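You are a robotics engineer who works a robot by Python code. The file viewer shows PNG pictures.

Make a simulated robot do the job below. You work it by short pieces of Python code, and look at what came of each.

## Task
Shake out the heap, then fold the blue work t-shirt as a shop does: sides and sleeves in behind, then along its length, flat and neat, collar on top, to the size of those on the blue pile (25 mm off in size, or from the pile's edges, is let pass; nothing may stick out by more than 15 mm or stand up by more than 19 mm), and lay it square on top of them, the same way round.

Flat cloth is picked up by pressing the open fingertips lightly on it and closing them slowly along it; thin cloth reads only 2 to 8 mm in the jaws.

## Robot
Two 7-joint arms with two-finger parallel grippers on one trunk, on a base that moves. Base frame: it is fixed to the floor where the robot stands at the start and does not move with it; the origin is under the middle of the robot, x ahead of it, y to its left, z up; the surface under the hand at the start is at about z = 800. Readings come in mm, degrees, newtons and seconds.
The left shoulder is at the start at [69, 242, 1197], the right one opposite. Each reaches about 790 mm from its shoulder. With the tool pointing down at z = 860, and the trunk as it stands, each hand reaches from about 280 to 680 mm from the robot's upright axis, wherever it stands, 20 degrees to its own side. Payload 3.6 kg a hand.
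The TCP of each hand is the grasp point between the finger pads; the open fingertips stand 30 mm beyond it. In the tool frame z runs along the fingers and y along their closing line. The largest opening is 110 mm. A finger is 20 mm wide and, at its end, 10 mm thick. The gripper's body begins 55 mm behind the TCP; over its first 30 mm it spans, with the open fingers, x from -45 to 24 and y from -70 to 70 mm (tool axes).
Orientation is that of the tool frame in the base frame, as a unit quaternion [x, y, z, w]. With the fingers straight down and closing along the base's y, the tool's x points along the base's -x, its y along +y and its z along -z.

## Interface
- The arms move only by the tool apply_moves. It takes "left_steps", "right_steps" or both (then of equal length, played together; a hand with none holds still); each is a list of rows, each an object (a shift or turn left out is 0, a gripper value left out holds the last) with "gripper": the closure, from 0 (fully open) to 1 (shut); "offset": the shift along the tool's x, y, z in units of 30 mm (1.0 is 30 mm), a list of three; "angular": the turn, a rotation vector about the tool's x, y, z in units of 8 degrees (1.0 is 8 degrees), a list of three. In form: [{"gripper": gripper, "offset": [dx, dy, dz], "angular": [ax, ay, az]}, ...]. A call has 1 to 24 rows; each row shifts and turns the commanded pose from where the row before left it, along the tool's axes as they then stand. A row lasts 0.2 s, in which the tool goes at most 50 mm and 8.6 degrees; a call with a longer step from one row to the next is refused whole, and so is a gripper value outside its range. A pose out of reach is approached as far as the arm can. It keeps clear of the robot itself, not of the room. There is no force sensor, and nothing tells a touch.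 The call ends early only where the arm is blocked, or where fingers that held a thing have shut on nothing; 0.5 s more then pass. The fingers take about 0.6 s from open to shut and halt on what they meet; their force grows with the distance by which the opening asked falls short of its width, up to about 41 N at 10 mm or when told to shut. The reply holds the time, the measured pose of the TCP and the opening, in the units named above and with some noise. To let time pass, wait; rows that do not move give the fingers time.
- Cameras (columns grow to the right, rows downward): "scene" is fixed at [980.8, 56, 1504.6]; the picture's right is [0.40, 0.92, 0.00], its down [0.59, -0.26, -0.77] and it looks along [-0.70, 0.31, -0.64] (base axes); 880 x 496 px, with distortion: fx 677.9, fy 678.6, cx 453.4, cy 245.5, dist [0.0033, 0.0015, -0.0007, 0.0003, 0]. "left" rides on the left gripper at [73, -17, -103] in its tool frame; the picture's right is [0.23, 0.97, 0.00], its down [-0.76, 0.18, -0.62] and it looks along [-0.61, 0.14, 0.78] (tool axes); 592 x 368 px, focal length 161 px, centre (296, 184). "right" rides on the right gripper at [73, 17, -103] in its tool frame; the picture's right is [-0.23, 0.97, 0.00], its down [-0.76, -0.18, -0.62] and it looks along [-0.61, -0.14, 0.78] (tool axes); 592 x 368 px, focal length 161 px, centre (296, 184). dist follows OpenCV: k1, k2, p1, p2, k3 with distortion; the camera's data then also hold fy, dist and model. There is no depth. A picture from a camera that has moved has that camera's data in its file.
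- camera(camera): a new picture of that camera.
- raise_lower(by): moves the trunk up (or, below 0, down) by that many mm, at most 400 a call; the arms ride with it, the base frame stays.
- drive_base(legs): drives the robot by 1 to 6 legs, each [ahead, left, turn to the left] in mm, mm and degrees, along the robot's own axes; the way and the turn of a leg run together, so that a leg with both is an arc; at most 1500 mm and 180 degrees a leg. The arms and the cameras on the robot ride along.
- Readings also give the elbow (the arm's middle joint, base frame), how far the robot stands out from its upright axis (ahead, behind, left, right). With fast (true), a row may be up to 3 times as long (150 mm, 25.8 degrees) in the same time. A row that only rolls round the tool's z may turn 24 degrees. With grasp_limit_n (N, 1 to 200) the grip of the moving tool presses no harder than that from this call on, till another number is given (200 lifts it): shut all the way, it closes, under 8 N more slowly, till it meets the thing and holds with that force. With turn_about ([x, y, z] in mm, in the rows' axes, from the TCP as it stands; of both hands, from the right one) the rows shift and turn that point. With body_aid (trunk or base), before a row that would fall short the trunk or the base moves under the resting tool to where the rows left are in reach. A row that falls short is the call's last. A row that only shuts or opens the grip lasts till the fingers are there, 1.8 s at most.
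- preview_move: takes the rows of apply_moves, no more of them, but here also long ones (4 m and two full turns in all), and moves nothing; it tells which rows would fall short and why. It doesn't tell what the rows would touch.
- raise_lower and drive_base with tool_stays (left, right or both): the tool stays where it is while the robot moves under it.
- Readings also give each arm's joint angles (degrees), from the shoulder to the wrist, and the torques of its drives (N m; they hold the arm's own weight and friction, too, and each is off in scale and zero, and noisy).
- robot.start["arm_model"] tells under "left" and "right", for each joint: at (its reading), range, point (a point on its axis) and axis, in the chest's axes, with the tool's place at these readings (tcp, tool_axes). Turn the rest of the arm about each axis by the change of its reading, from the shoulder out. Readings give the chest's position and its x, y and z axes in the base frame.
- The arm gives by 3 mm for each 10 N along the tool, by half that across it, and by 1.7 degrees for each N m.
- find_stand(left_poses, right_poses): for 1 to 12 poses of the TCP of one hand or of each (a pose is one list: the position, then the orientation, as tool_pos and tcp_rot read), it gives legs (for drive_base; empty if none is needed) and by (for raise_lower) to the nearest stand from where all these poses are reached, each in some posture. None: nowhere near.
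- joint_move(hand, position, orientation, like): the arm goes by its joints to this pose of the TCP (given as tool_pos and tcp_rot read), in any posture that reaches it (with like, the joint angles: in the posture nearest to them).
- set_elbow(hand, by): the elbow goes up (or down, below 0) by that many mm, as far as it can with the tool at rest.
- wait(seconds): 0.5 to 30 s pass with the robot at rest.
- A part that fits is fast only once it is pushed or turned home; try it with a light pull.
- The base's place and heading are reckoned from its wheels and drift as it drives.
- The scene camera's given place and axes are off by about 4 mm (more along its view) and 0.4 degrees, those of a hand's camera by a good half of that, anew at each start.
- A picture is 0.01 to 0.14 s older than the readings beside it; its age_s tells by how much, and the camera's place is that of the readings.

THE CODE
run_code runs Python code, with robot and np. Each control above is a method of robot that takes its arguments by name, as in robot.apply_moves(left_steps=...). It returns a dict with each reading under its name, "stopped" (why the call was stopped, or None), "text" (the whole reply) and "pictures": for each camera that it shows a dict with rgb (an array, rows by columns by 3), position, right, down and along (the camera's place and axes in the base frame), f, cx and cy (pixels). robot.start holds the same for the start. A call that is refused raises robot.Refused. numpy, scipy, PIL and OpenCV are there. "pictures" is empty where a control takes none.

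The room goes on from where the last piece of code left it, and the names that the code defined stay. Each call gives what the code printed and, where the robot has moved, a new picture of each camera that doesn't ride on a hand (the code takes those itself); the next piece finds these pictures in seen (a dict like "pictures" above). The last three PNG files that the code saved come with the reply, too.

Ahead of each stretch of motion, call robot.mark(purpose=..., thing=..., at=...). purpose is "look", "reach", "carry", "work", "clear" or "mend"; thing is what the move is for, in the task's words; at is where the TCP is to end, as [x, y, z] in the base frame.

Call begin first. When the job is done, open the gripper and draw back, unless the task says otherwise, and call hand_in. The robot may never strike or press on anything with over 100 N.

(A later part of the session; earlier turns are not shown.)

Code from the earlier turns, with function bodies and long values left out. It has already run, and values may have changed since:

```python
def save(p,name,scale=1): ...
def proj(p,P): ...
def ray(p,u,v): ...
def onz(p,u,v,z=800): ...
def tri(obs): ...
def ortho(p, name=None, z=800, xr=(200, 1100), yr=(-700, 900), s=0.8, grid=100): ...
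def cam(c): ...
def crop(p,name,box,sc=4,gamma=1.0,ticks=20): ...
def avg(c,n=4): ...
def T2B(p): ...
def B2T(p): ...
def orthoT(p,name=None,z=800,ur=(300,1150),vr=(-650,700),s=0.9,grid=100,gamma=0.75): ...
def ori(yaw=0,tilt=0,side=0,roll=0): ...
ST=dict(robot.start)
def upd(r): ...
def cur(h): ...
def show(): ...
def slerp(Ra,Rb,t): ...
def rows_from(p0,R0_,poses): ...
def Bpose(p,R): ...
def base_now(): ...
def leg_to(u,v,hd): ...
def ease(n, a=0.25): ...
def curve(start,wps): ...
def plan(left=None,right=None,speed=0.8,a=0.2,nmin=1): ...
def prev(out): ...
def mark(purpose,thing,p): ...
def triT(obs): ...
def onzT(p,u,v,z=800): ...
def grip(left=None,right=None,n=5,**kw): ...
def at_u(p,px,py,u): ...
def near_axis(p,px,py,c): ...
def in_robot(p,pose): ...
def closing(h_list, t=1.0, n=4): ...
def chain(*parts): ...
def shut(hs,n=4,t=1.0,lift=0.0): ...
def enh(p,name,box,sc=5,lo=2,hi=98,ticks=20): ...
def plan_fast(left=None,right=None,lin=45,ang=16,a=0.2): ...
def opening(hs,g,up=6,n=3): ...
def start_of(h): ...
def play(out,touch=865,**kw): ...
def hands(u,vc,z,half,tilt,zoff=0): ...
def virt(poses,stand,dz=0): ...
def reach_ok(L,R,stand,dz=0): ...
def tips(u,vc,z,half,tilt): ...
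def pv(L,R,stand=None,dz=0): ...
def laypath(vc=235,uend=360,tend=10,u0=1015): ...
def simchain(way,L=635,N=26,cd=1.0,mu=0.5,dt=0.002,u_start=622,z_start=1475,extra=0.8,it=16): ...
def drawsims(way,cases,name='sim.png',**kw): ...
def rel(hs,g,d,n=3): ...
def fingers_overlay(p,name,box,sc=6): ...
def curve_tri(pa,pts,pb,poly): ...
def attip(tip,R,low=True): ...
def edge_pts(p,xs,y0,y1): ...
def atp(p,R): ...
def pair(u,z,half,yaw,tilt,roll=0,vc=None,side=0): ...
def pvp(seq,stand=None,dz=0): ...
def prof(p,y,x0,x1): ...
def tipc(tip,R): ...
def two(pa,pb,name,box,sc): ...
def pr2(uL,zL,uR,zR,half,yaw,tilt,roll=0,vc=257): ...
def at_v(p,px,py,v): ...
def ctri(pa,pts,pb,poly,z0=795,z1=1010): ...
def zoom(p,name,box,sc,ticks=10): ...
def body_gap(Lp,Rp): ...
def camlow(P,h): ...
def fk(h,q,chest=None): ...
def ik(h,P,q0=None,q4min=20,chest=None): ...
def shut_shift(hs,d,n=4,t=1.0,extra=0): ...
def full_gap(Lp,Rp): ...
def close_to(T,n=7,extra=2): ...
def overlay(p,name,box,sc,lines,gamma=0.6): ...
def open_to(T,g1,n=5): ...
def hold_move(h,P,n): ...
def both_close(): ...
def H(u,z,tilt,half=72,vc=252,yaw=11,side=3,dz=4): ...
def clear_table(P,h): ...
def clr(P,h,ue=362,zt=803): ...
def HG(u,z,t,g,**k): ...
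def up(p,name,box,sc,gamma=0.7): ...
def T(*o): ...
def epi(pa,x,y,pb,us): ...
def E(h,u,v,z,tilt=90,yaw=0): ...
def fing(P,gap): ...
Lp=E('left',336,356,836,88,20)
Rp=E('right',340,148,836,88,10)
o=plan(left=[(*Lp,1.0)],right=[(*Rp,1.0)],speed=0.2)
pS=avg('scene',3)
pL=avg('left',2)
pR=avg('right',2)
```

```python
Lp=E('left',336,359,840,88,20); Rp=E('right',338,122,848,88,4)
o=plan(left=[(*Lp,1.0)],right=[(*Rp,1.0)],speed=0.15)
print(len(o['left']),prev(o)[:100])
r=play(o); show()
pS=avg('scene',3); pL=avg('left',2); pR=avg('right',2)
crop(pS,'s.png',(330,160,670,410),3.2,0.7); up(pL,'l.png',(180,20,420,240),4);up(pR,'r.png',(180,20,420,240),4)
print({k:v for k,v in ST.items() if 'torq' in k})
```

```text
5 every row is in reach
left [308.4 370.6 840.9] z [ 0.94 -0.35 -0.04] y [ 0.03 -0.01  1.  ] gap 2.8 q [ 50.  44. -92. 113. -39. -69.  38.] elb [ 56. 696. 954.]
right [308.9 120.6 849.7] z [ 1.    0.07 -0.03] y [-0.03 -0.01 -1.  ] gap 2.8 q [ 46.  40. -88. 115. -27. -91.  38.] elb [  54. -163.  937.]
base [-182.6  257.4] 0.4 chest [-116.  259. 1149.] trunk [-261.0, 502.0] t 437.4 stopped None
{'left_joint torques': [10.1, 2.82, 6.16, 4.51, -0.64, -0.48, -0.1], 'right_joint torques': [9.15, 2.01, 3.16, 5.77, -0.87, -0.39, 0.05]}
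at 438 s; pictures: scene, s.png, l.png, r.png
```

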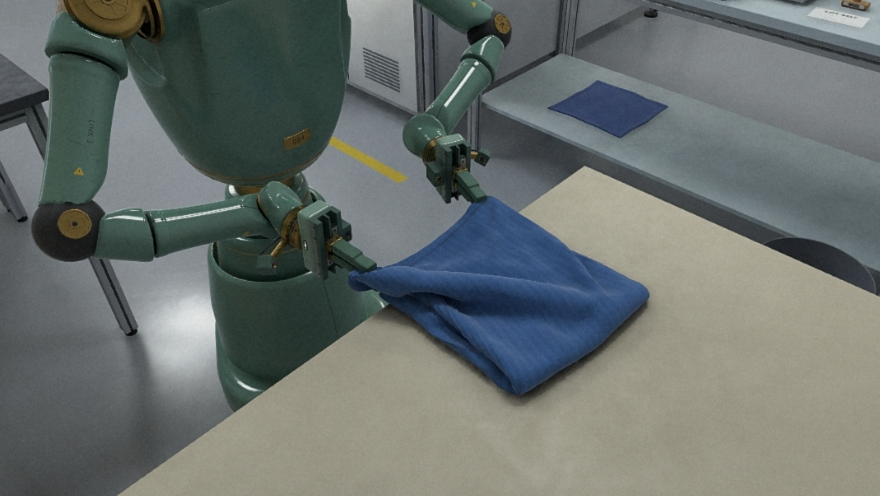

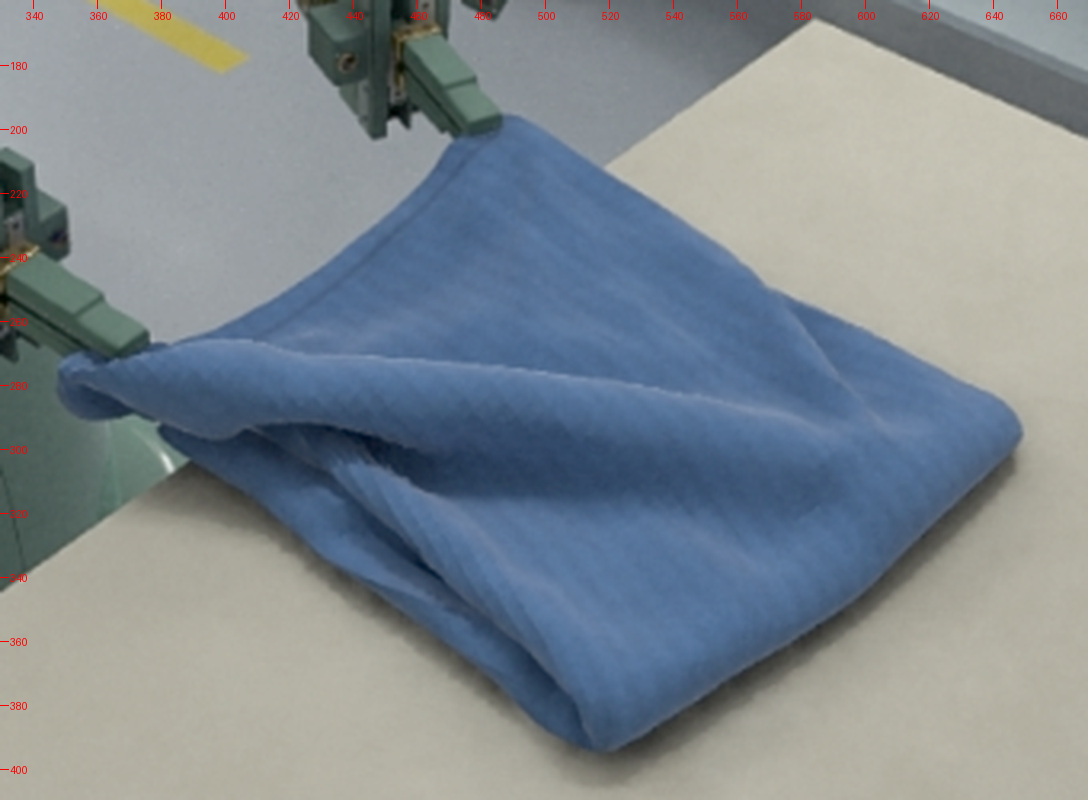

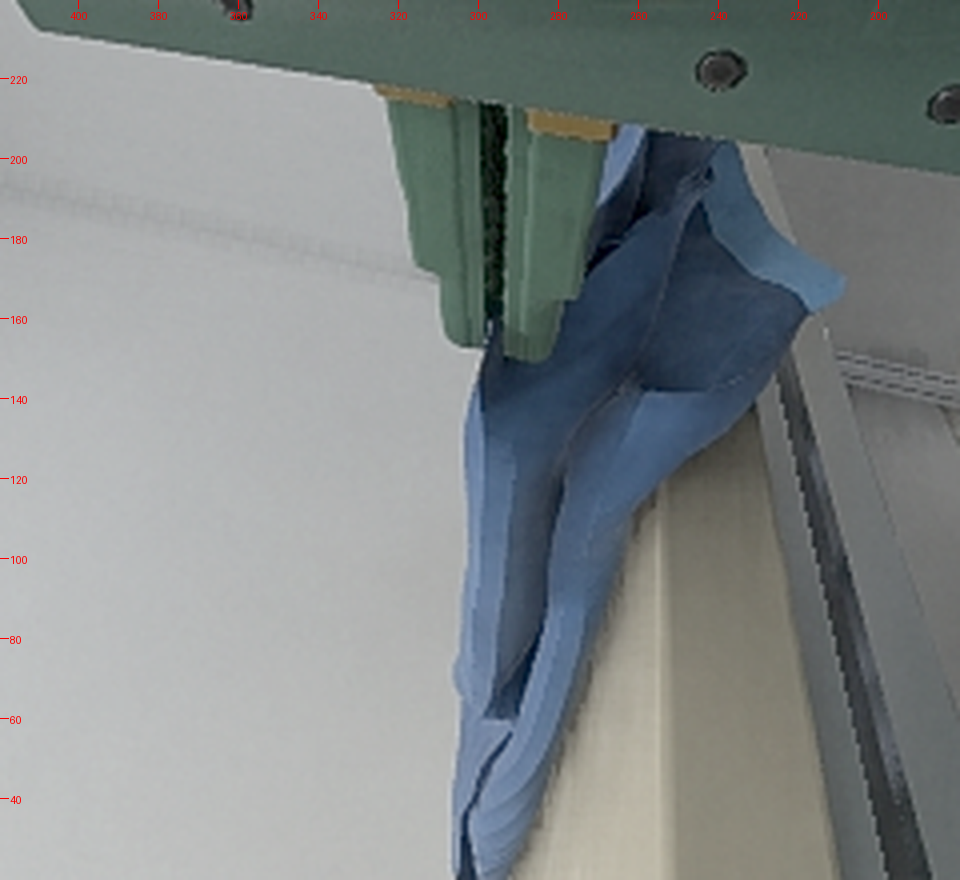

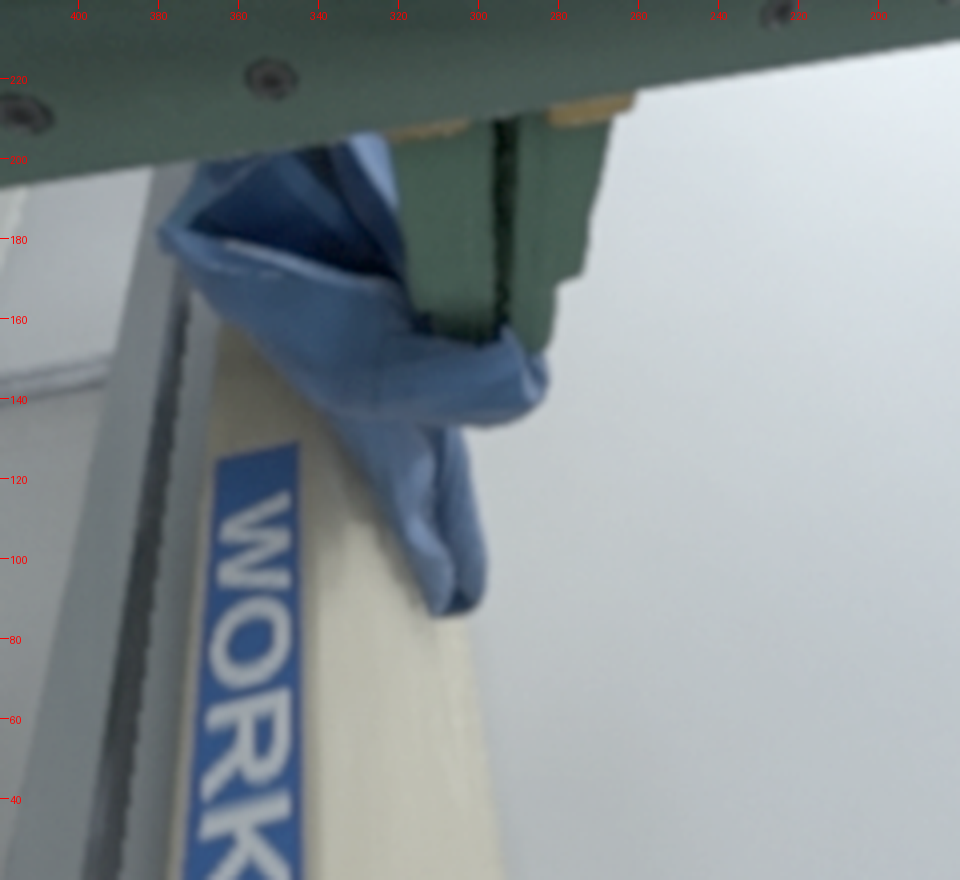

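```python
pS=avg('scene',6); pL=avg('left',5); pR=avg('right',6)
pS91,pL91,pR91=pS,pL,pR
crop(pS,'s.png',(335,235,475,345),7.5,0.55,10); up(pR,'r.png',(280,110,400,215),8.5,0.55); up(pL,'l.png',(200,130,300,215),10,0.55)
```

```text
at 438 s; pictures: s.png, r.png, l.png
```

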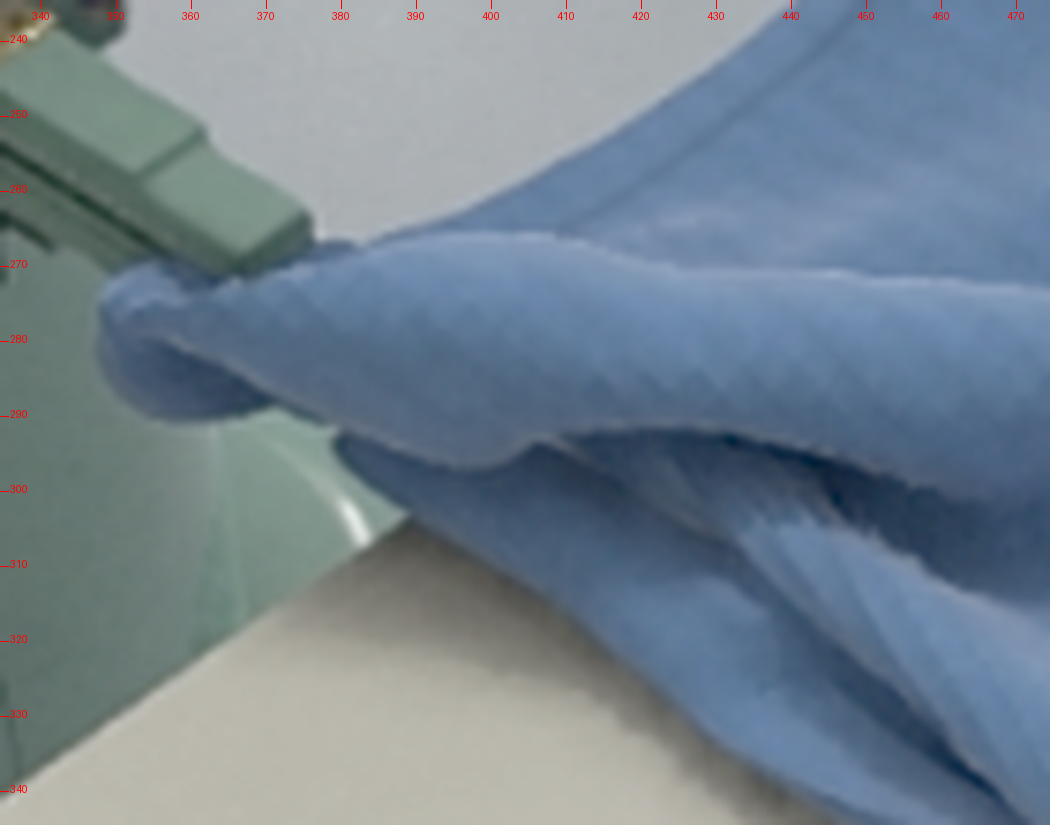

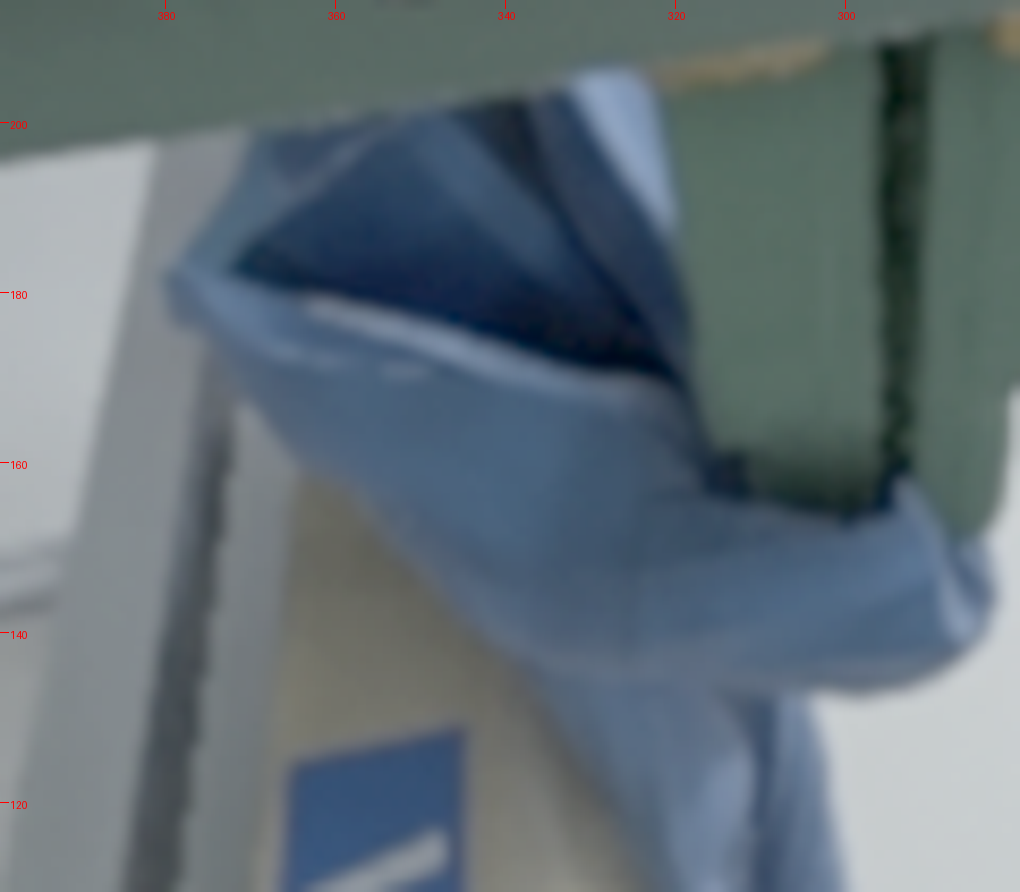

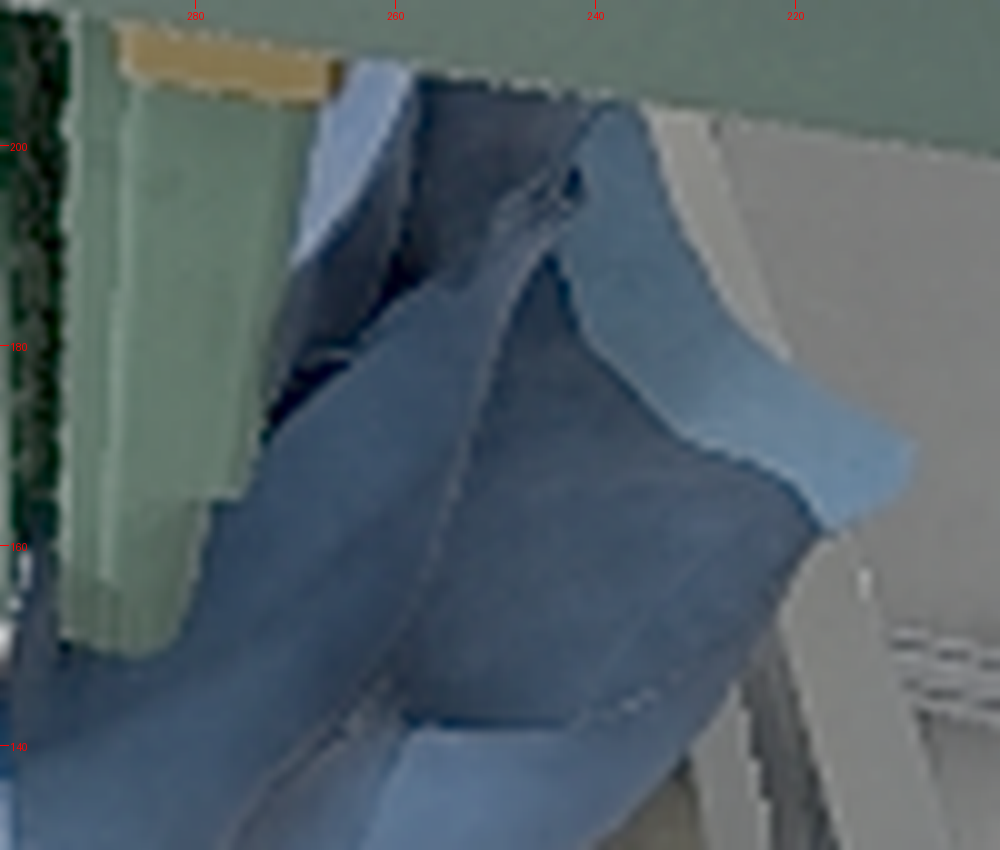

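```python
for n,px in dict(a=(298,156),b=(316,156),c=(322,168),d=(345,173),e=(362,180),f=(379,182),g=(372,184),h=(352,200),i=(340,136),j=(325,134),k=(360,155),l=(330,205),m=(320,172),n=(335,203),o=(345,201)).items():
    print(n,px,[at_u(pR,*px,u).round(0).tolist() for u in(315,330,345)])
print()
for n,px in dict(a=(275,168),b=(255,185),c=(243,195),d=(245,188),e=(260,150),f=(258,207),g=(270,188),h=(260,185),i=(208,168)).items():
    print(n,px,[at_u(pL,*px,u).round(0).tolist() for u in(320,335,350)])
```

```text
a (298, 156) [[315.0, 105.0, 845.0], [330.0, 114.0, 846.0], [345.0, 123.0, 847.0]]
b (316, 156) [[315.0, 108.0, 832.0], [330.0, 118.0, 831.0], [345.0, 128.0, 830.0]]
c (322, 168) [[315.0, 120.0, 829.0], [330.0, 132.0, 827.0], [345.0, 144.0, 826.0]]
d (345, 173) [[315.0, 130.0, 810.0], [330.0, 144.0, 807.0], [345.0, 157.0, 803.0]]
e (362, 180) [[315.0, 142.0, 796.0], [330.0, 157.0, 790.0], [345.0, 172.0, 784.0]]
f (379, 182) [[315.0, 149.0, 781.0], [330.0, 164.0, 773.0], [345.0, 180.0, 765.0]]
g (372, 184) [[315.0, 150.0, 787.0], [330.0, 165.0, 780.0], [345.0, 181.0, 772.0]]
h (352, 200) [[315.0, 166.0, 804.0], [330.0, 185.0, 800.0], [345.0, 203.0, 795.0]]
i (340, 136) [[315.0, 96.0, 813.0], [330.0, 104.0, 810.0], [345.0, 113.0, 806.0]]
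j (325, 134) [[315.0, 92.0, 823.0], [330.0, 100.0, 821.0], [345.0, 107.0, 819.0]]
k (360, 155) [[315.0, 116.0, 799.0], [330.0, 127.0, 793.0], [345.0, 138.0, 788.0]]
l (330, 205) [[315.0, 168.0, 826.0], [330.0, 186.0, 824.0], [345.0, 205.0, 823.0]]
m (320, 172) [[315.0, 124.0, 831.0], [330.0, 136.0, 830.0], [345.0, 148.0, 829.0]]
n (335, 203) [[315.0, 166.0, 821.0], [330.0, 185.0, 819.0], [345.0, 203.0, 816.0]]
o (345, 201) [[315.0, 166.0, 811.0], [330.0, 184.0, 807.0], [345.0, 203.0, 804.0]]

a (275, 168) [[320.0, 360.0, 823.0], [335.0, 340.0, 823.0], [350.0, 319.0, 822.0]]
b (255, 185) [[320.0, 323.0, 806.0], [335.0, 296.0, 802.0], [350.0, 268.0, 798.0]]
c (243, 195) [[320.0, 293.0, 791.0], [335.0, 260.0, 784.0], [350.0, 227.0, 778.0]]
d (245, 188) [[320.0, 312.0, 795.0], [335.0, 282.0, 789.0], [350.0, 253.0, 783.0]]
e (260, 150) [[320.0, 379.0, 810.0], [335.0, 362.0, 807.0], [350.0, 344.0, 804.0]]
f (258, 207) [[320.0, 264.0, 809.0], [335.0, 226.0, 806.0], [350.0, 188.0, 803.0]]
g (270, 188) [[320.0, 323.0, 822.0], [335.0, 296.0, 821.0], [350.0, 269.0, 819.0]]
h (260, 185) [[320.0, 325.0, 811.0], [335.0, 298.0, 808.0], [350.0, 271.0, 805.0]]
i (208, 168) [[320.0, 337.0, 761.0], [335.0, 313.0, 750.0], [350.0, 288.0, 738.0]]
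at 438 s; pictures: none, as the robot has not moved
```

```python
mark('work','blue work t-shirt (tuck the right side in)',E('right',340,122,825,88,4)[0])
W=[E('right',332,132,880,88,4),E('right',345,152,903,88,6)]
o=plan(left=[(*E('left',336,361,836,88,20),1.0)],right=[(*w,1.0) for w in W],speed=0.25)
print(len(o['left']),prev(o)[:100])
r=play(o); show()
pS=avg('scene',4); pL=avg('left',3); pR=avg('right',4)
pS92,pL92,pR92=pS,pL,pR
crop(pS,'s.png',(330,160,670,410),3.2,0.7); up(pL,'l.png',(180,60,380,240),5,0.55);up(pR,'r.png',(260,60,440,220),5.5,0.55)
```

```text
6 every row is in reach
left [308.2 372.2 837. ] z [ 0.94 -0.35 -0.04] y [ 0.03 -0.01  1.  ] gap 2.8 q [ 50.  44. -92. 113. -40. -69.  38.] elb [ 56. 696. 953.]
right [316.  149.3 904.3] z [ 0.99  0.1  -0.03] y [-0.03 -0.   -1.  ] gap 2.8 q [ 51.  38. -86. 122. -18. -93.  30.] elb [  76. -153.  945.]
base [-182.6  257.4] 0.4 chest [-116.  259. 1148.] trunk [-261.0, 502.0] t 439.3 stopped None
at 440 s; pictures: scene, s.png, l.png, r.png
```

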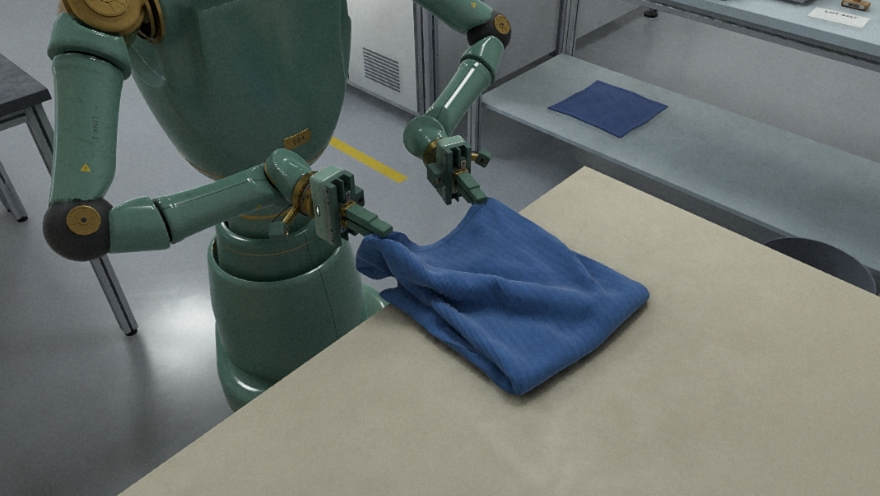

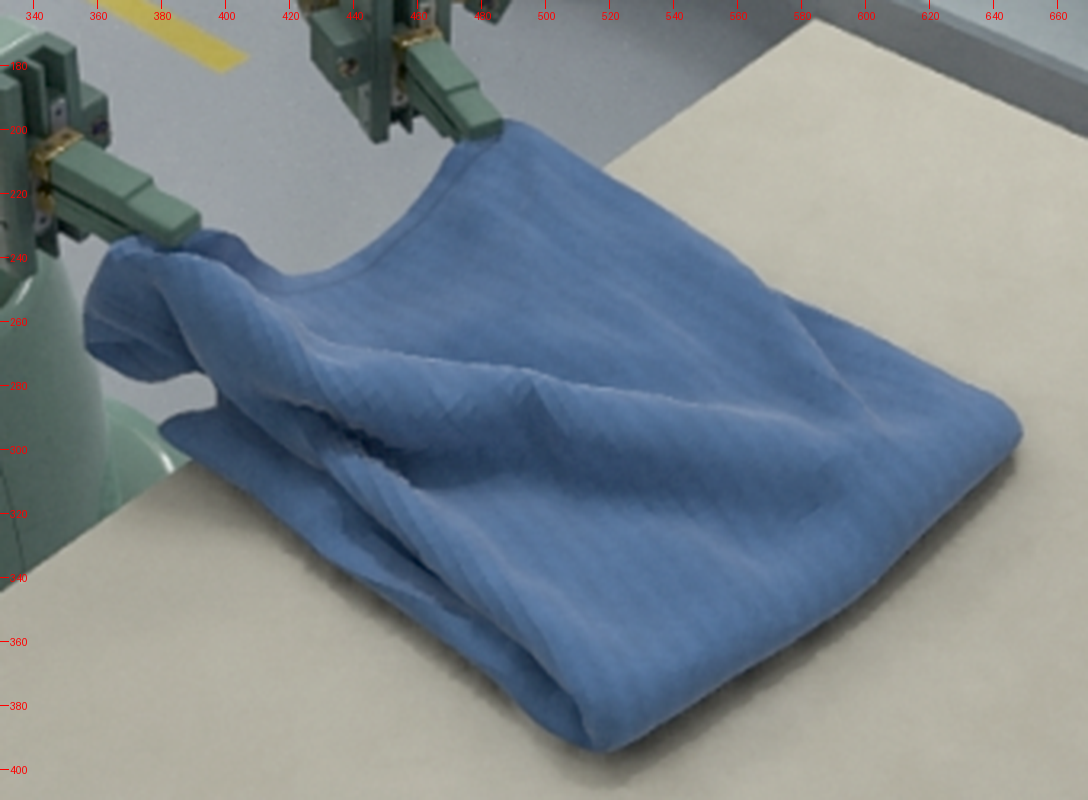

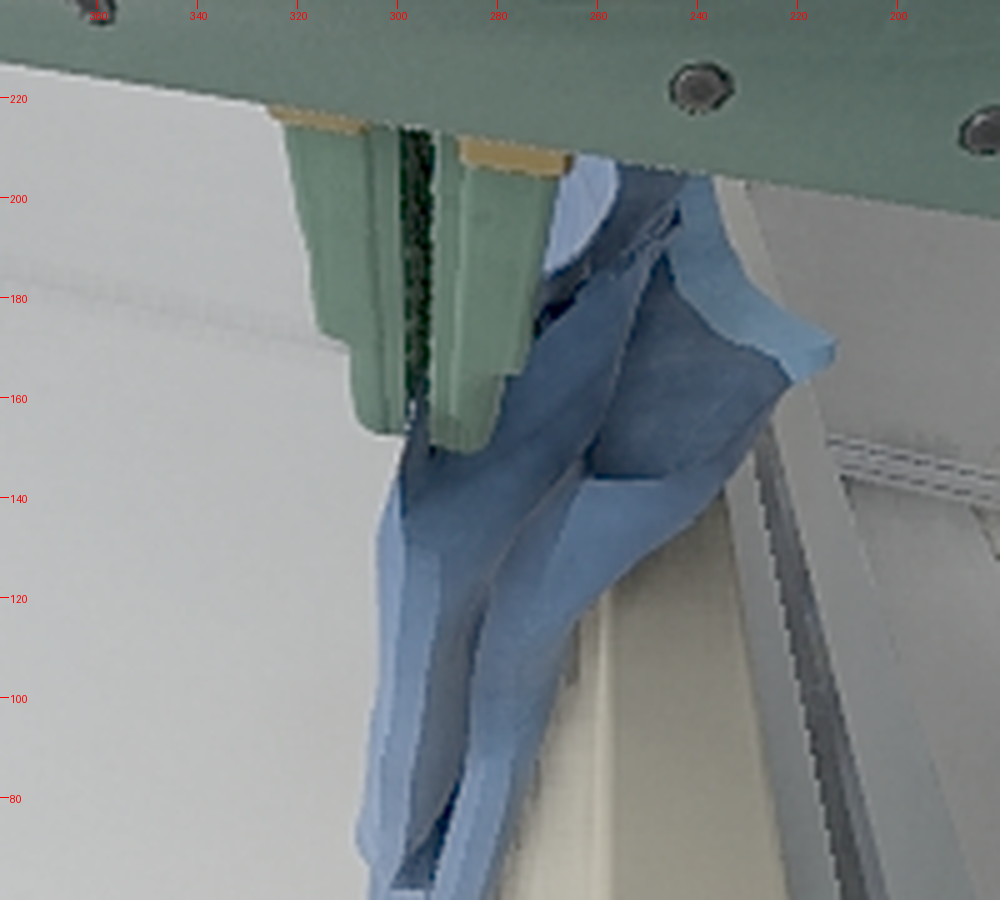

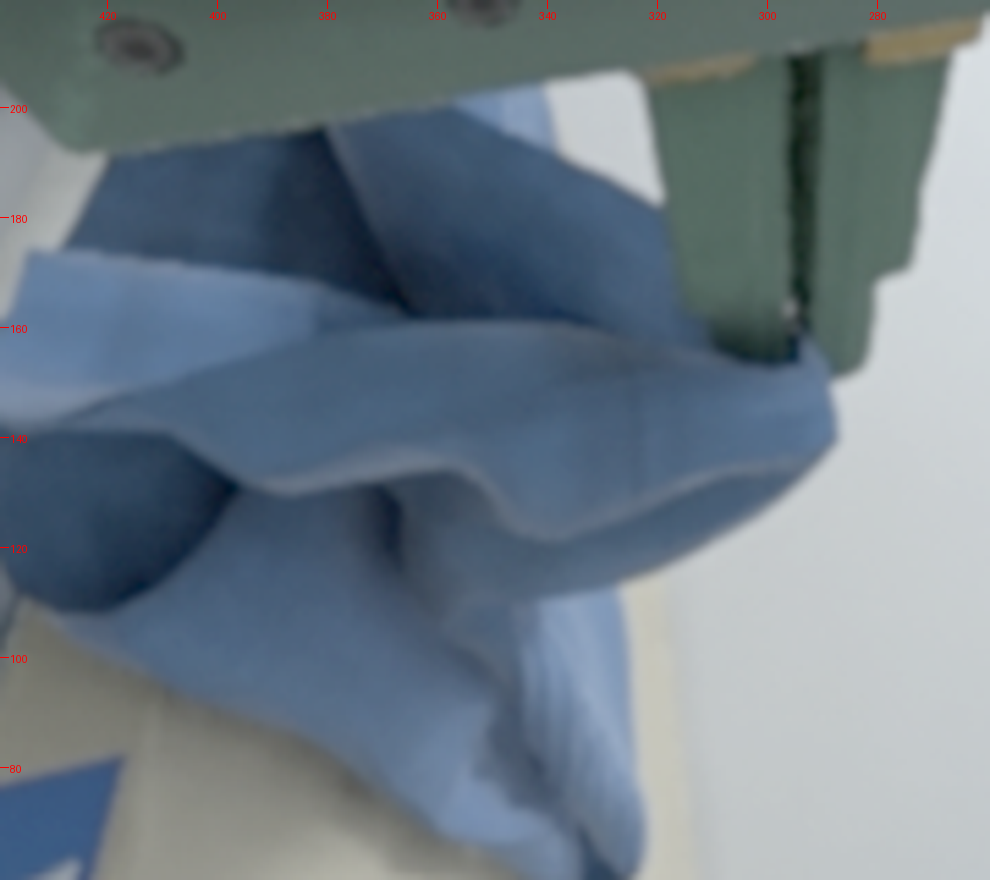

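```python
up(pR,'r.png',(270,50,500,215),4.6,0.55); crop(pS,'s.png',(335,205,475,325),7.5,0.55,10)
```

```text
at 440 s; pictures: r.png, s.png
```

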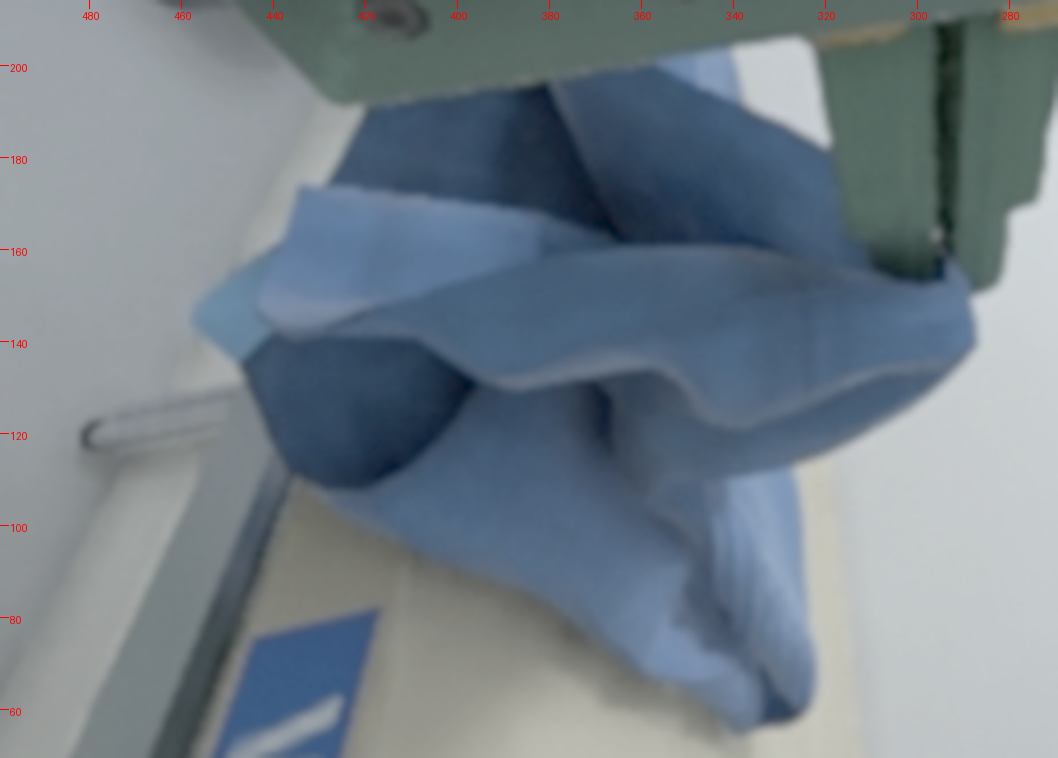

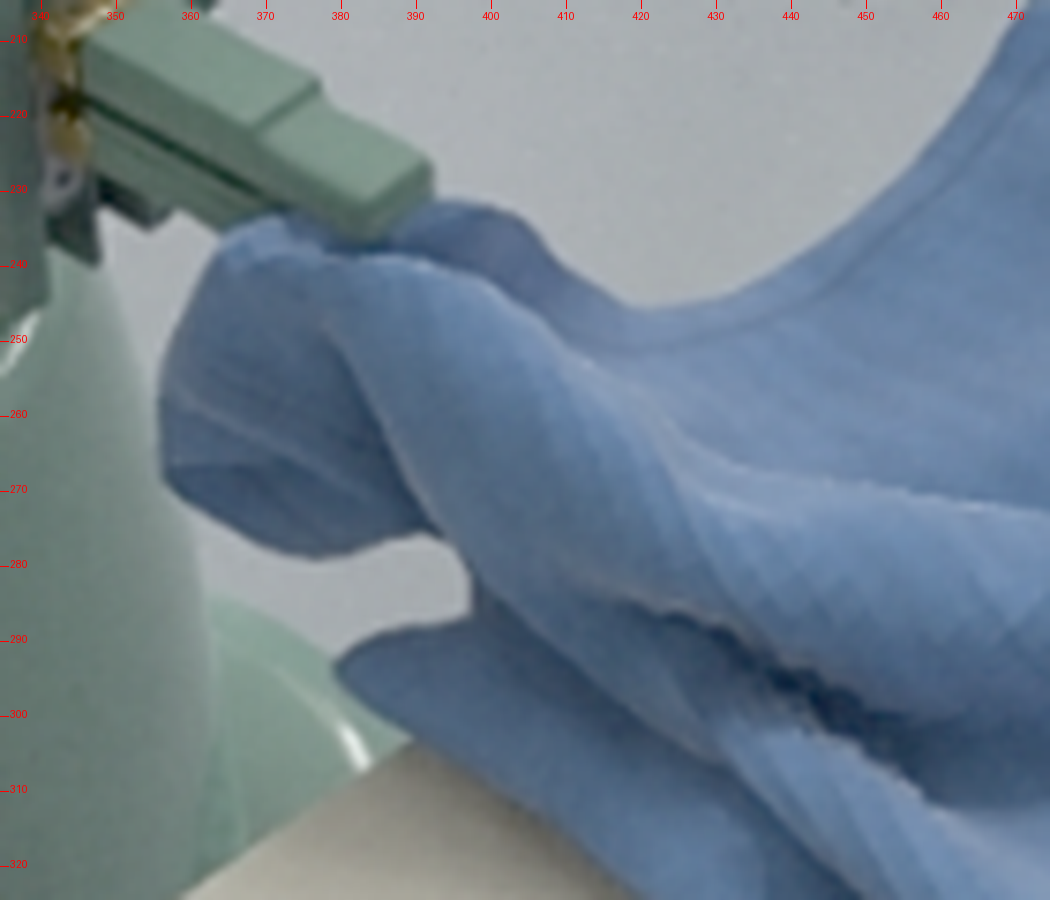

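```python
for n,px in dict(hem1=(330,160),hem2=(360,161),hem3=(390,155),hem4=(415,146),end=(432,140),b1=(442,148),b2=(434,173),b3=(383,168),f1=(410,141),f2=(388,130),f3=(360,136),f4=(338,121),sh=(425,109),sh2=(397,130)).items():
    print(n,px,[at_u(pR,*px,u).round(0).tolist() for u in(300,315,330,345)])
print()
for px in [(362,240),(356,255),(357,267),(368,276),(377,279),(391,275),(398,283),(379,294)]:
    print(px,[onzT(pS,*px,z).round(0).tolist() for z in(800,820,840,860,880)])
```

```text
hem1 (330, 160) [[300.0, 126.0, 880.0], [315.0, 137.0, 877.0], [330.0, 149.0, 875.0], [345.0, 161.0, 873.0]]
hem2 (360, 161) [[300.0, 131.0, 862.0], [315.0, 144.0, 856.0], [330.0, 157.0, 850.0], [345.0, 169.0, 845.0]]
hem3 (390, 155) [[300.0, 132.0, 844.0], [315.0, 144.0, 835.0], [330.0, 157.0, 826.0], [345.0, 170.0, 817.0]]
hem4 (415, 146) [[300.0, 129.0, 831.0], [315.0, 141.0, 819.0], [330.0, 153.0, 807.0], [345.0, 165.0, 796.0]]
end (432, 140) [[300.0, 127.0, 822.0], [315.0, 139.0, 809.0], [330.0, 151.0, 795.0], [345.0, 163.0, 782.0]]
b1 (442, 148) [[300.0, 134.0, 814.0], [315.0, 148.0, 799.0], [330.0, 161.0, 784.0], [345.0, 174.0, 770.0]]
b2 (434, 173) [[300.0, 155.0, 811.0], [315.0, 172.0, 796.0], [330.0, 190.0, 781.0], [345.0, 207.0, 765.0]]
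b3 (383, 168) [[300.0, 141.0, 847.0], [315.0, 156.0, 838.0], [330.0, 170.0, 830.0], [345.0, 185.0, 821.0]]
f1 (410, 141) [[300.0, 124.0, 834.0], [315.0, 136.0, 824.0], [330.0, 147.0, 813.0], [345.0, 159.0, 802.0]]
f2 (388, 130) [[300.0, 114.0, 848.0], [315.0, 124.0, 840.0], [330.0, 133.0, 831.0], [345.0, 143.0, 823.0]]
f3 (360, 136) [[300.0, 114.0, 863.0], [315.0, 124.0, 857.0], [330.0, 133.0, 851.0], [345.0, 142.0, 846.0]]
f4 (338, 121) [[300.0, 103.0, 874.0], [315.0, 110.0, 870.0], [330.0, 117.0, 867.0], [345.0, 125.0, 864.0]]
sh (425, 109) [[300.0, 107.0, 832.0], [315.0, 115.0, 820.0], [330.0, 124.0, 809.0], [345.0, 132.0, 798.0]]
sh2 (397, 130) [[300.0, 116.0, 843.0], [315.0, 125.0, 834.0], [330.0, 135.0, 825.0], [345.0, 145.0, 816.0]]

(362, 240) [[232.0, 188.0, 800.0], [251.0, 173.0, 820.0], [271.0, 158.0, 840.0], [290.0, 143.0, 860.0], [310.0, 128.0, 880.0]]
(356, 255) [[253.0, 156.0, 800.0], [272.0, 143.0, 820.0], [291.0, 129.0, 840.0], [310.0, 115.0, 860.0], [329.0, 101.0, 880.0]]
(357, 267) [[276.0, 139.0, 800.0], [294.0, 125.0, 820.0], [313.0, 112.0, 840.0], [331.0, 99.0, 860.0], [350.0, 85.0, 880.0]]
(368, 276) [[304.0, 137.0, 800.0], [322.0, 124.0, 820.0], [339.0, 110.0, 840.0], [357.0, 97.0, 860.0], [374.0, 83.0, 880.0]]
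(377, 279) [[319.0, 142.0, 800.0], [336.0, 128.0, 820.0], [354.0, 115.0, 840.0], [371.0, 101.0, 860.0], [388.0, 88.0, 880.0]]
(391, 275) [[328.0, 162.0, 800.0], [345.0, 148.0, 820.0], [362.0, 134.0, 840.0], [379.0, 120.0, 860.0], [396.0, 106.0, 880.0]]
(398, 283) [[349.0, 158.0, 800.0], [366.0, 144.0, 820.0], [382.0, 130.0, 840.0], [398.0, 116.0, 860.0], [414.0, 102.0, 880.0]]
(379, 294) [[346.0, 122.0, 800.0], [362.0, 109.0, 820.0], [379.0, 96.0, 840.0], [395.0, 83.0, 860.0], [412.0, 70.0, 880.0]]
at 440 s; pictures: none, as the robot has not moved
```

```python
W=[E('right',342,178,940,88,6),E('right',348,228,958,88,8)]
Lp=E('left',336,361,836,88,20)
print([full_gap(Lp,w) for w in W+[E('right',350,230,920,88,8),E('right',345,190,900,88,8)]])
o=plan(right=[(*w,1.0) for w in W],speed=0.3)
print(len(o['right']),prev(o)[:100])
r=play(o); show()
pS=avg('scene',4); pL=avg('left',3); pR=avg('right',4)
pS93,pL93,pR93=pS,pL,pR
crop(pS,'s.png',(330,140,670,410),3.2,0.7); up(pL,'l.png',(180,60,420,240),4,0.55);up(pR,'r.png',(270,20,540,215),4,0.55)
```

```text
[95.0, 63.0, 46.0, 76.0]
7 every row is in reach
left [308.2 372.  837. ] z [ 0.94 -0.35 -0.04] y [ 0.04 -0.01  1.  ] gap 2.8 q [ 50.  44. -92. 113. -40. -69.  39.] elb [ 56. 695. 953.]
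right [318.1 223.5 959.4] z [ 0.99  0.14 -0.04] y [-0.04 -0.01 -1.  ] gap 2.8 q [  54.   25.  -82.  123.   -8. -100.   20.] elb [110. -89. 933.]
base [-182.6  257.4] 0.4 chest [-116.  259. 1148.] trunk [-261.0, 502.0] t 441.5 stopped None
at 442 s; pictures: scene, s.png, l.png, r.png
```

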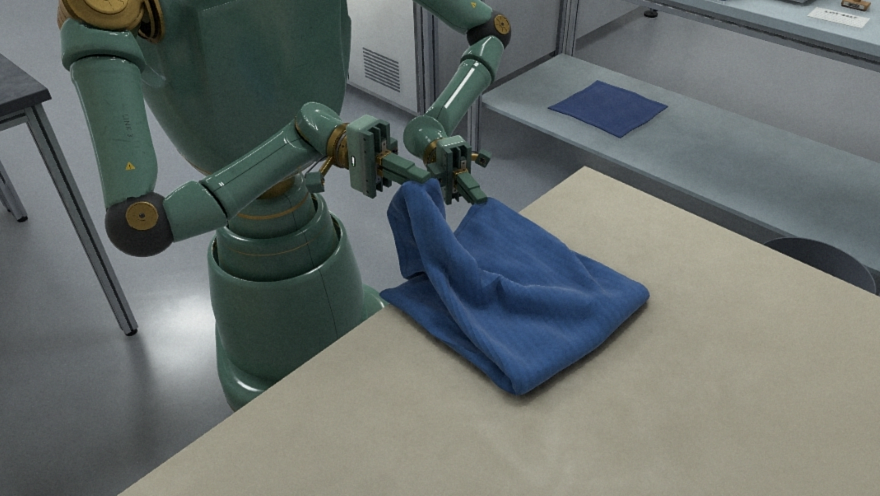

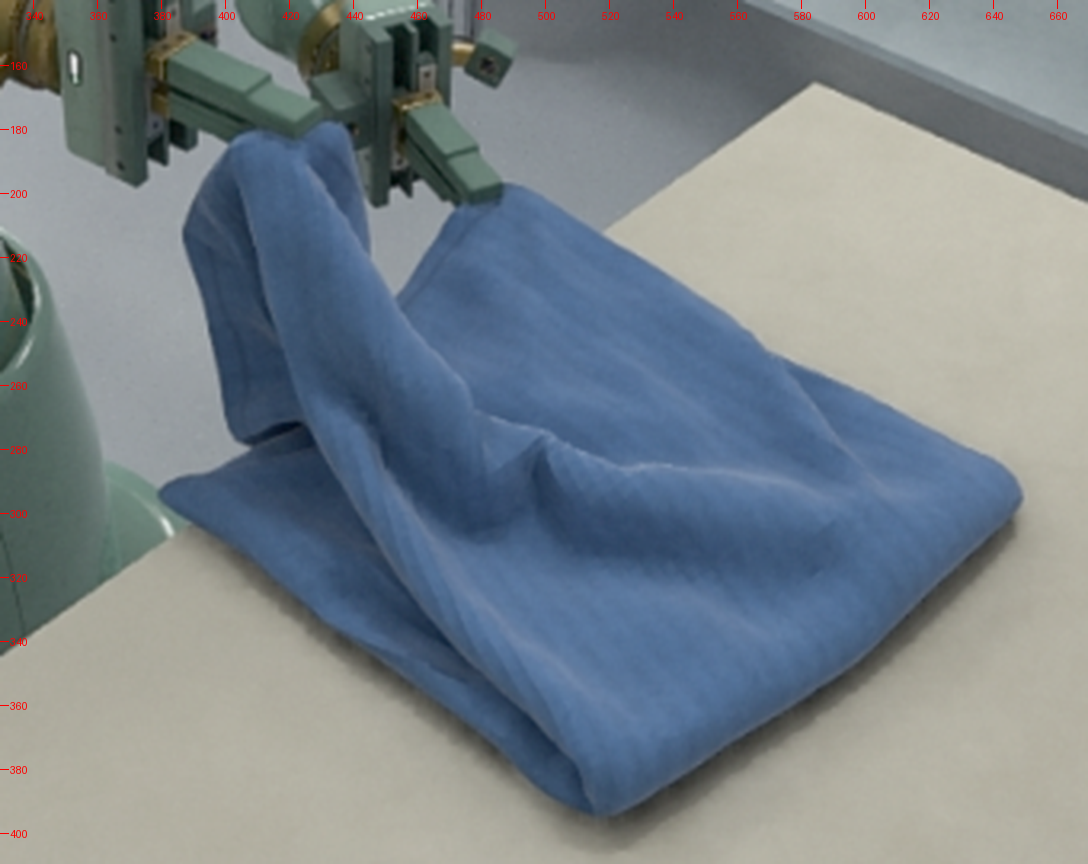

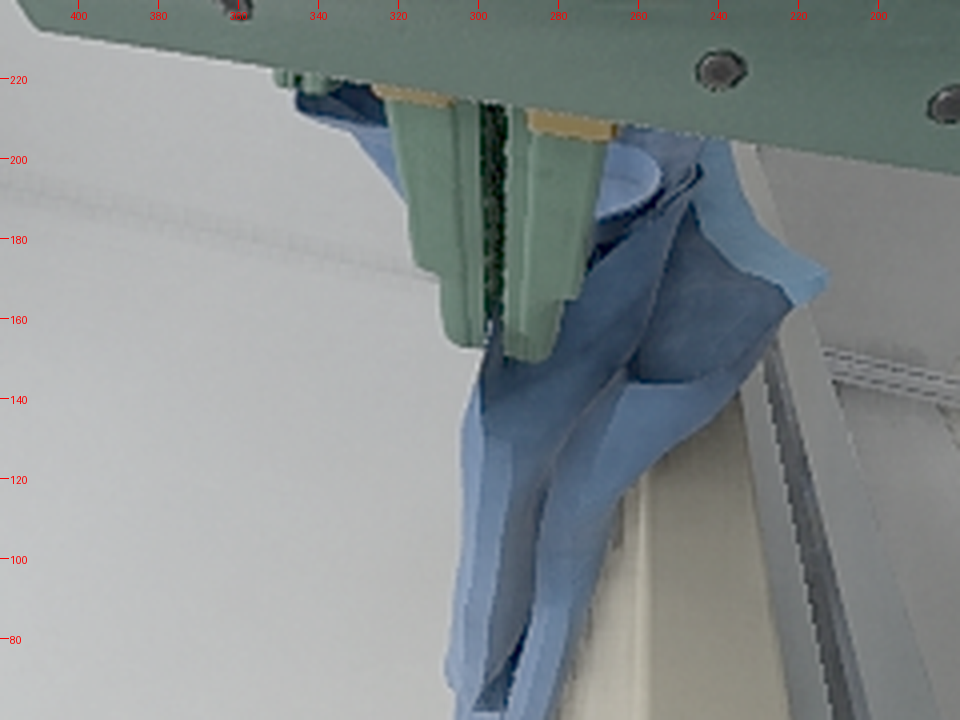

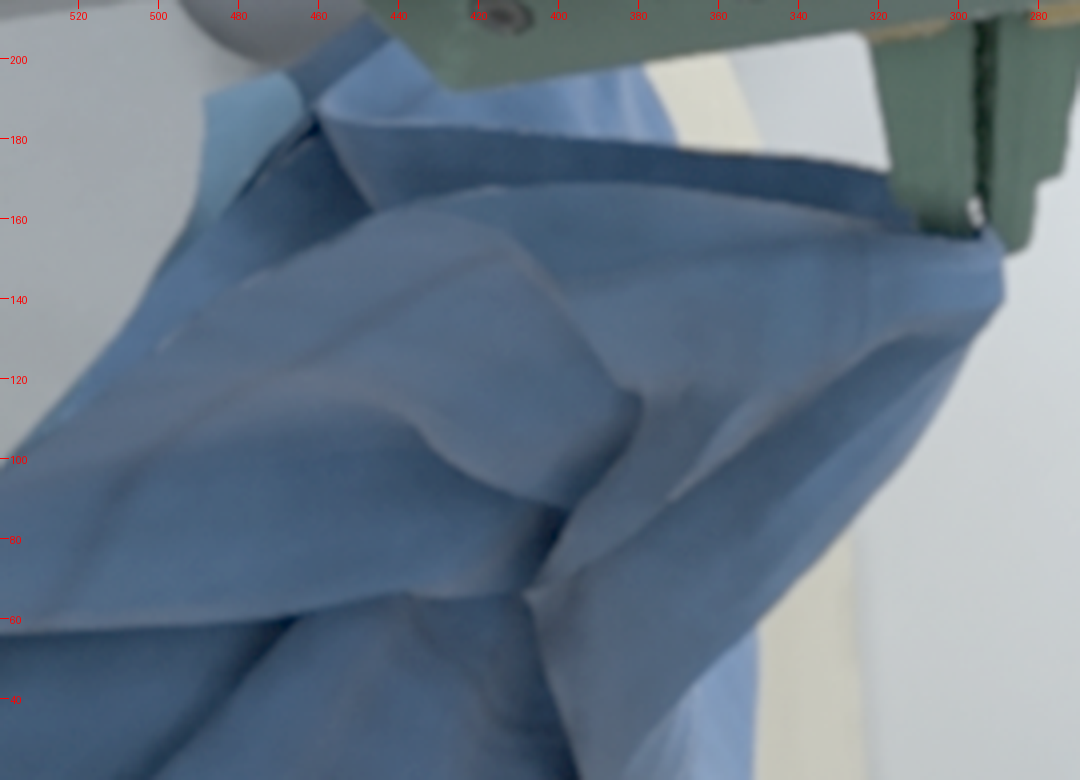

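```python
up(pR,'r.png',(270,0,592,215),3.4,0.55); crop(pS,'s.png',(370,165,490,315),6.5,0.55,10)
for px in [(387,212),(394,245),(400,272),(407,279),(424,272)]:
    print(px,[onzT(pS,*px,z).round(0).tolist() for z in(810,830,850,870,900)])
```

```text
(387, 212) [[216.0, 258.0, 810.0], [236.0, 241.0, 830.0], [257.0, 224.0, 850.0], [277.0, 207.0, 870.0], [308.0, 182.0, 900.0]]
(394, 245) [[288.0, 207.0, 810.0], [306.0, 191.0, 830.0], [325.0, 176.0, 850.0], [343.0, 160.0, 870.0], [371.0, 137.0, 900.0]]
(400, 272) [[342.0, 169.0, 810.0], [358.0, 155.0, 830.0], [375.0, 140.0, 850.0], [392.0, 126.0, 870.0], [417.0, 104.0, 900.0]]
(407, 279) [[361.0, 166.0, 810.0], [377.0, 151.0, 830.0], [393.0, 137.0, 850.0], [409.0, 123.0, 870.0], [434.0, 101.0, 900.0]]
(424, 272) [[368.0, 194.0, 810.0], [384.0, 179.0, 830.0], [400.0, 164.0, 850.0], [416.0, 149.0, 870.0], [440.0, 126.0, 900.0]]
at 442 s; pictures: r.png, s.png
```

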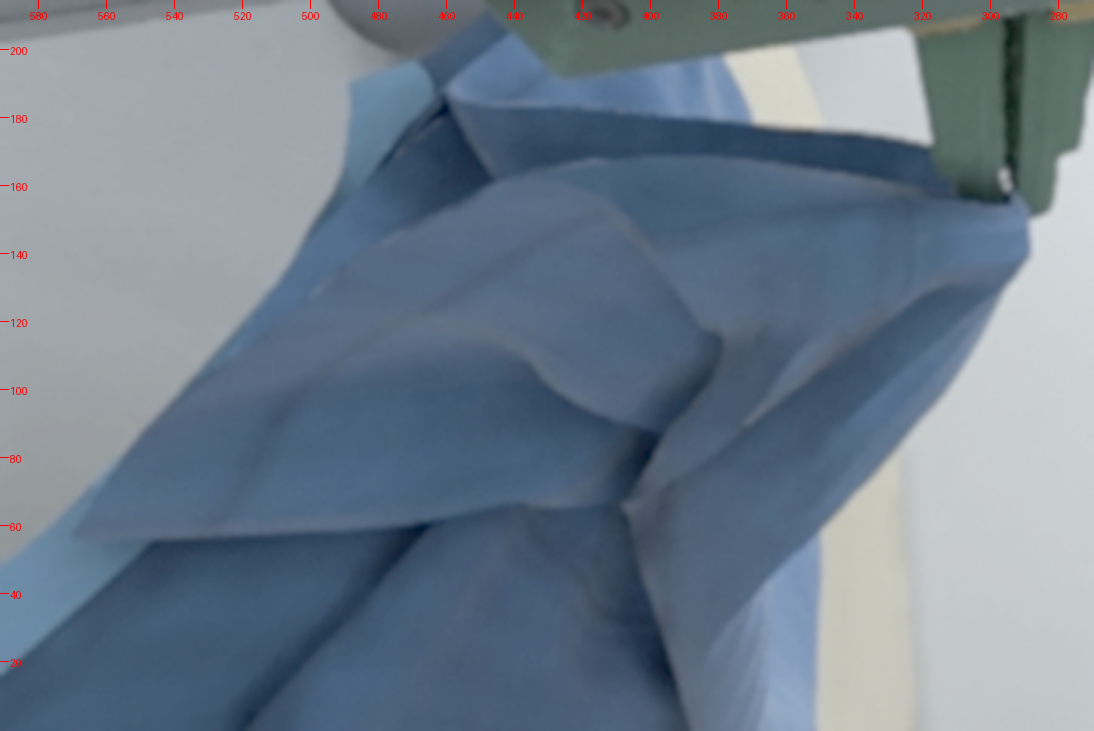

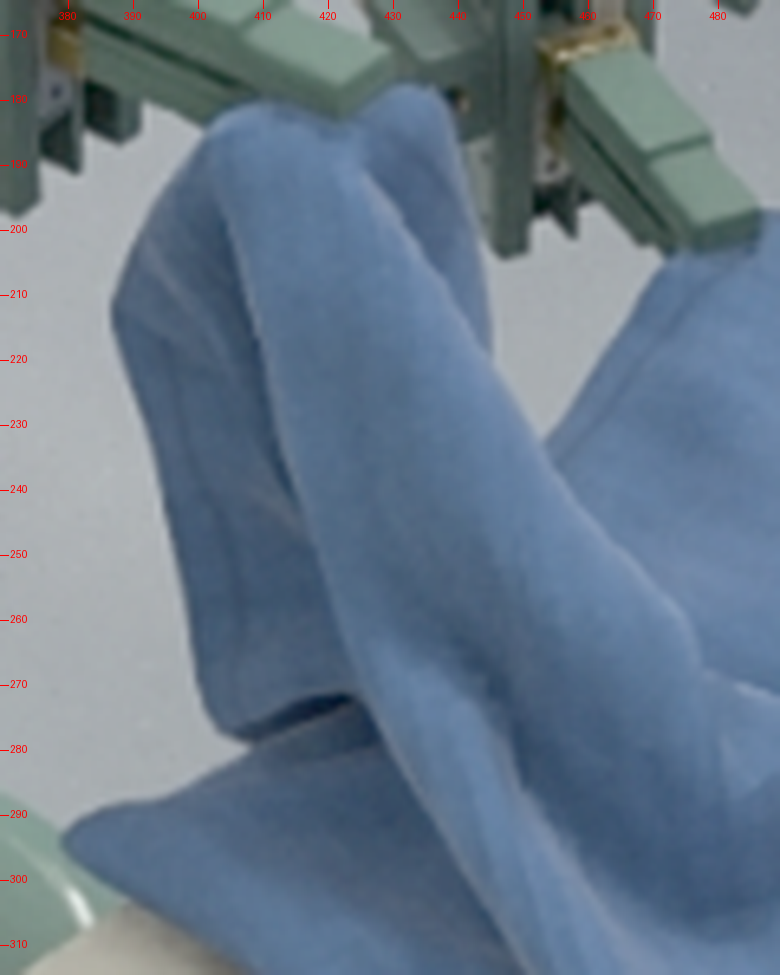

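```python
show()
print('end',T((pR93,568,57),(pS93,405,278)))
print('end',T((pR93,566,60),(pS93,401,273)))
print(ctri(pS93,[(395,195),(387,212),(391,228),(395,248),(399,268),(404,278)],pR93,[(300,155),(340,165),(380,169),(420,166),(460,152),(500,125),(540,92),(568,57)],760,970))
print(ctri(pS93,[(410,277),(417,273),(424,271)],pR93,[(568,57),(520,57),(470,60),(440,66),(407,66)],760,970))
print(ctri(pS93,[(406,200),(411,225),(418,252),(426,274),(440,298)],pR93,[(300,132),(330,120),(370,92),(407,66),(400,40),(390,5)],760,970))
```

```text
left [308.2 372.  837. ] z [ 0.94 -0.35 -0.04] y [ 0.04 -0.01  1.  ] gap 2.8 q [ 50.  44. -92. 113. -40. -69.  39.] elb [ 56. 695. 953.]
right [318.1 223.5 959.4] z [ 0.99  0.14 -0.04] y [-0.04 -0.01 -1.  ] gap 2.8 q [  54.   25.  -82.  123.   -8. -100.   20.] elb [110. -89. 933.]
base [-182.6  257.4] 0.4 chest [-116.  259. 1148.] trunk [-261.0, 502.0] t 441.5 stopped None
end ([336.0, 187.0, 784.0], [2.3, 2.3])
end ([330.0, 185.0, 792.0], [2.7, 2.7])
[([298.0, 208.0, 912.0], 0.3), ([286.0, 200.0, 879.0], 0.6), ([296.0, 197.0, 854.0], 0.8), ([309.0, 191.0, 826.0], 0.8), ([326.0, 182.0, 800.0], 5.7), ([337.0, 181.0, 787.0], 18.1)]
[([342.0, 189.0, 786.0], 0.1), ([360.0, 187.0, 808.0], 0.6), ([374.0, 190.0, 818.0], 0.1)]
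[([338.0, 194.0, 930.0], 0.4), ([352.0, 187.0, 896.0], 0.6), ([371.0, 181.0, 860.0], 0.2), ([409.0, 159.0, 855.0], 0.6), ([448.0, 148.0, 842.0], 5.4)]
at 442 s; pictures: none, as the robot has not moved
```

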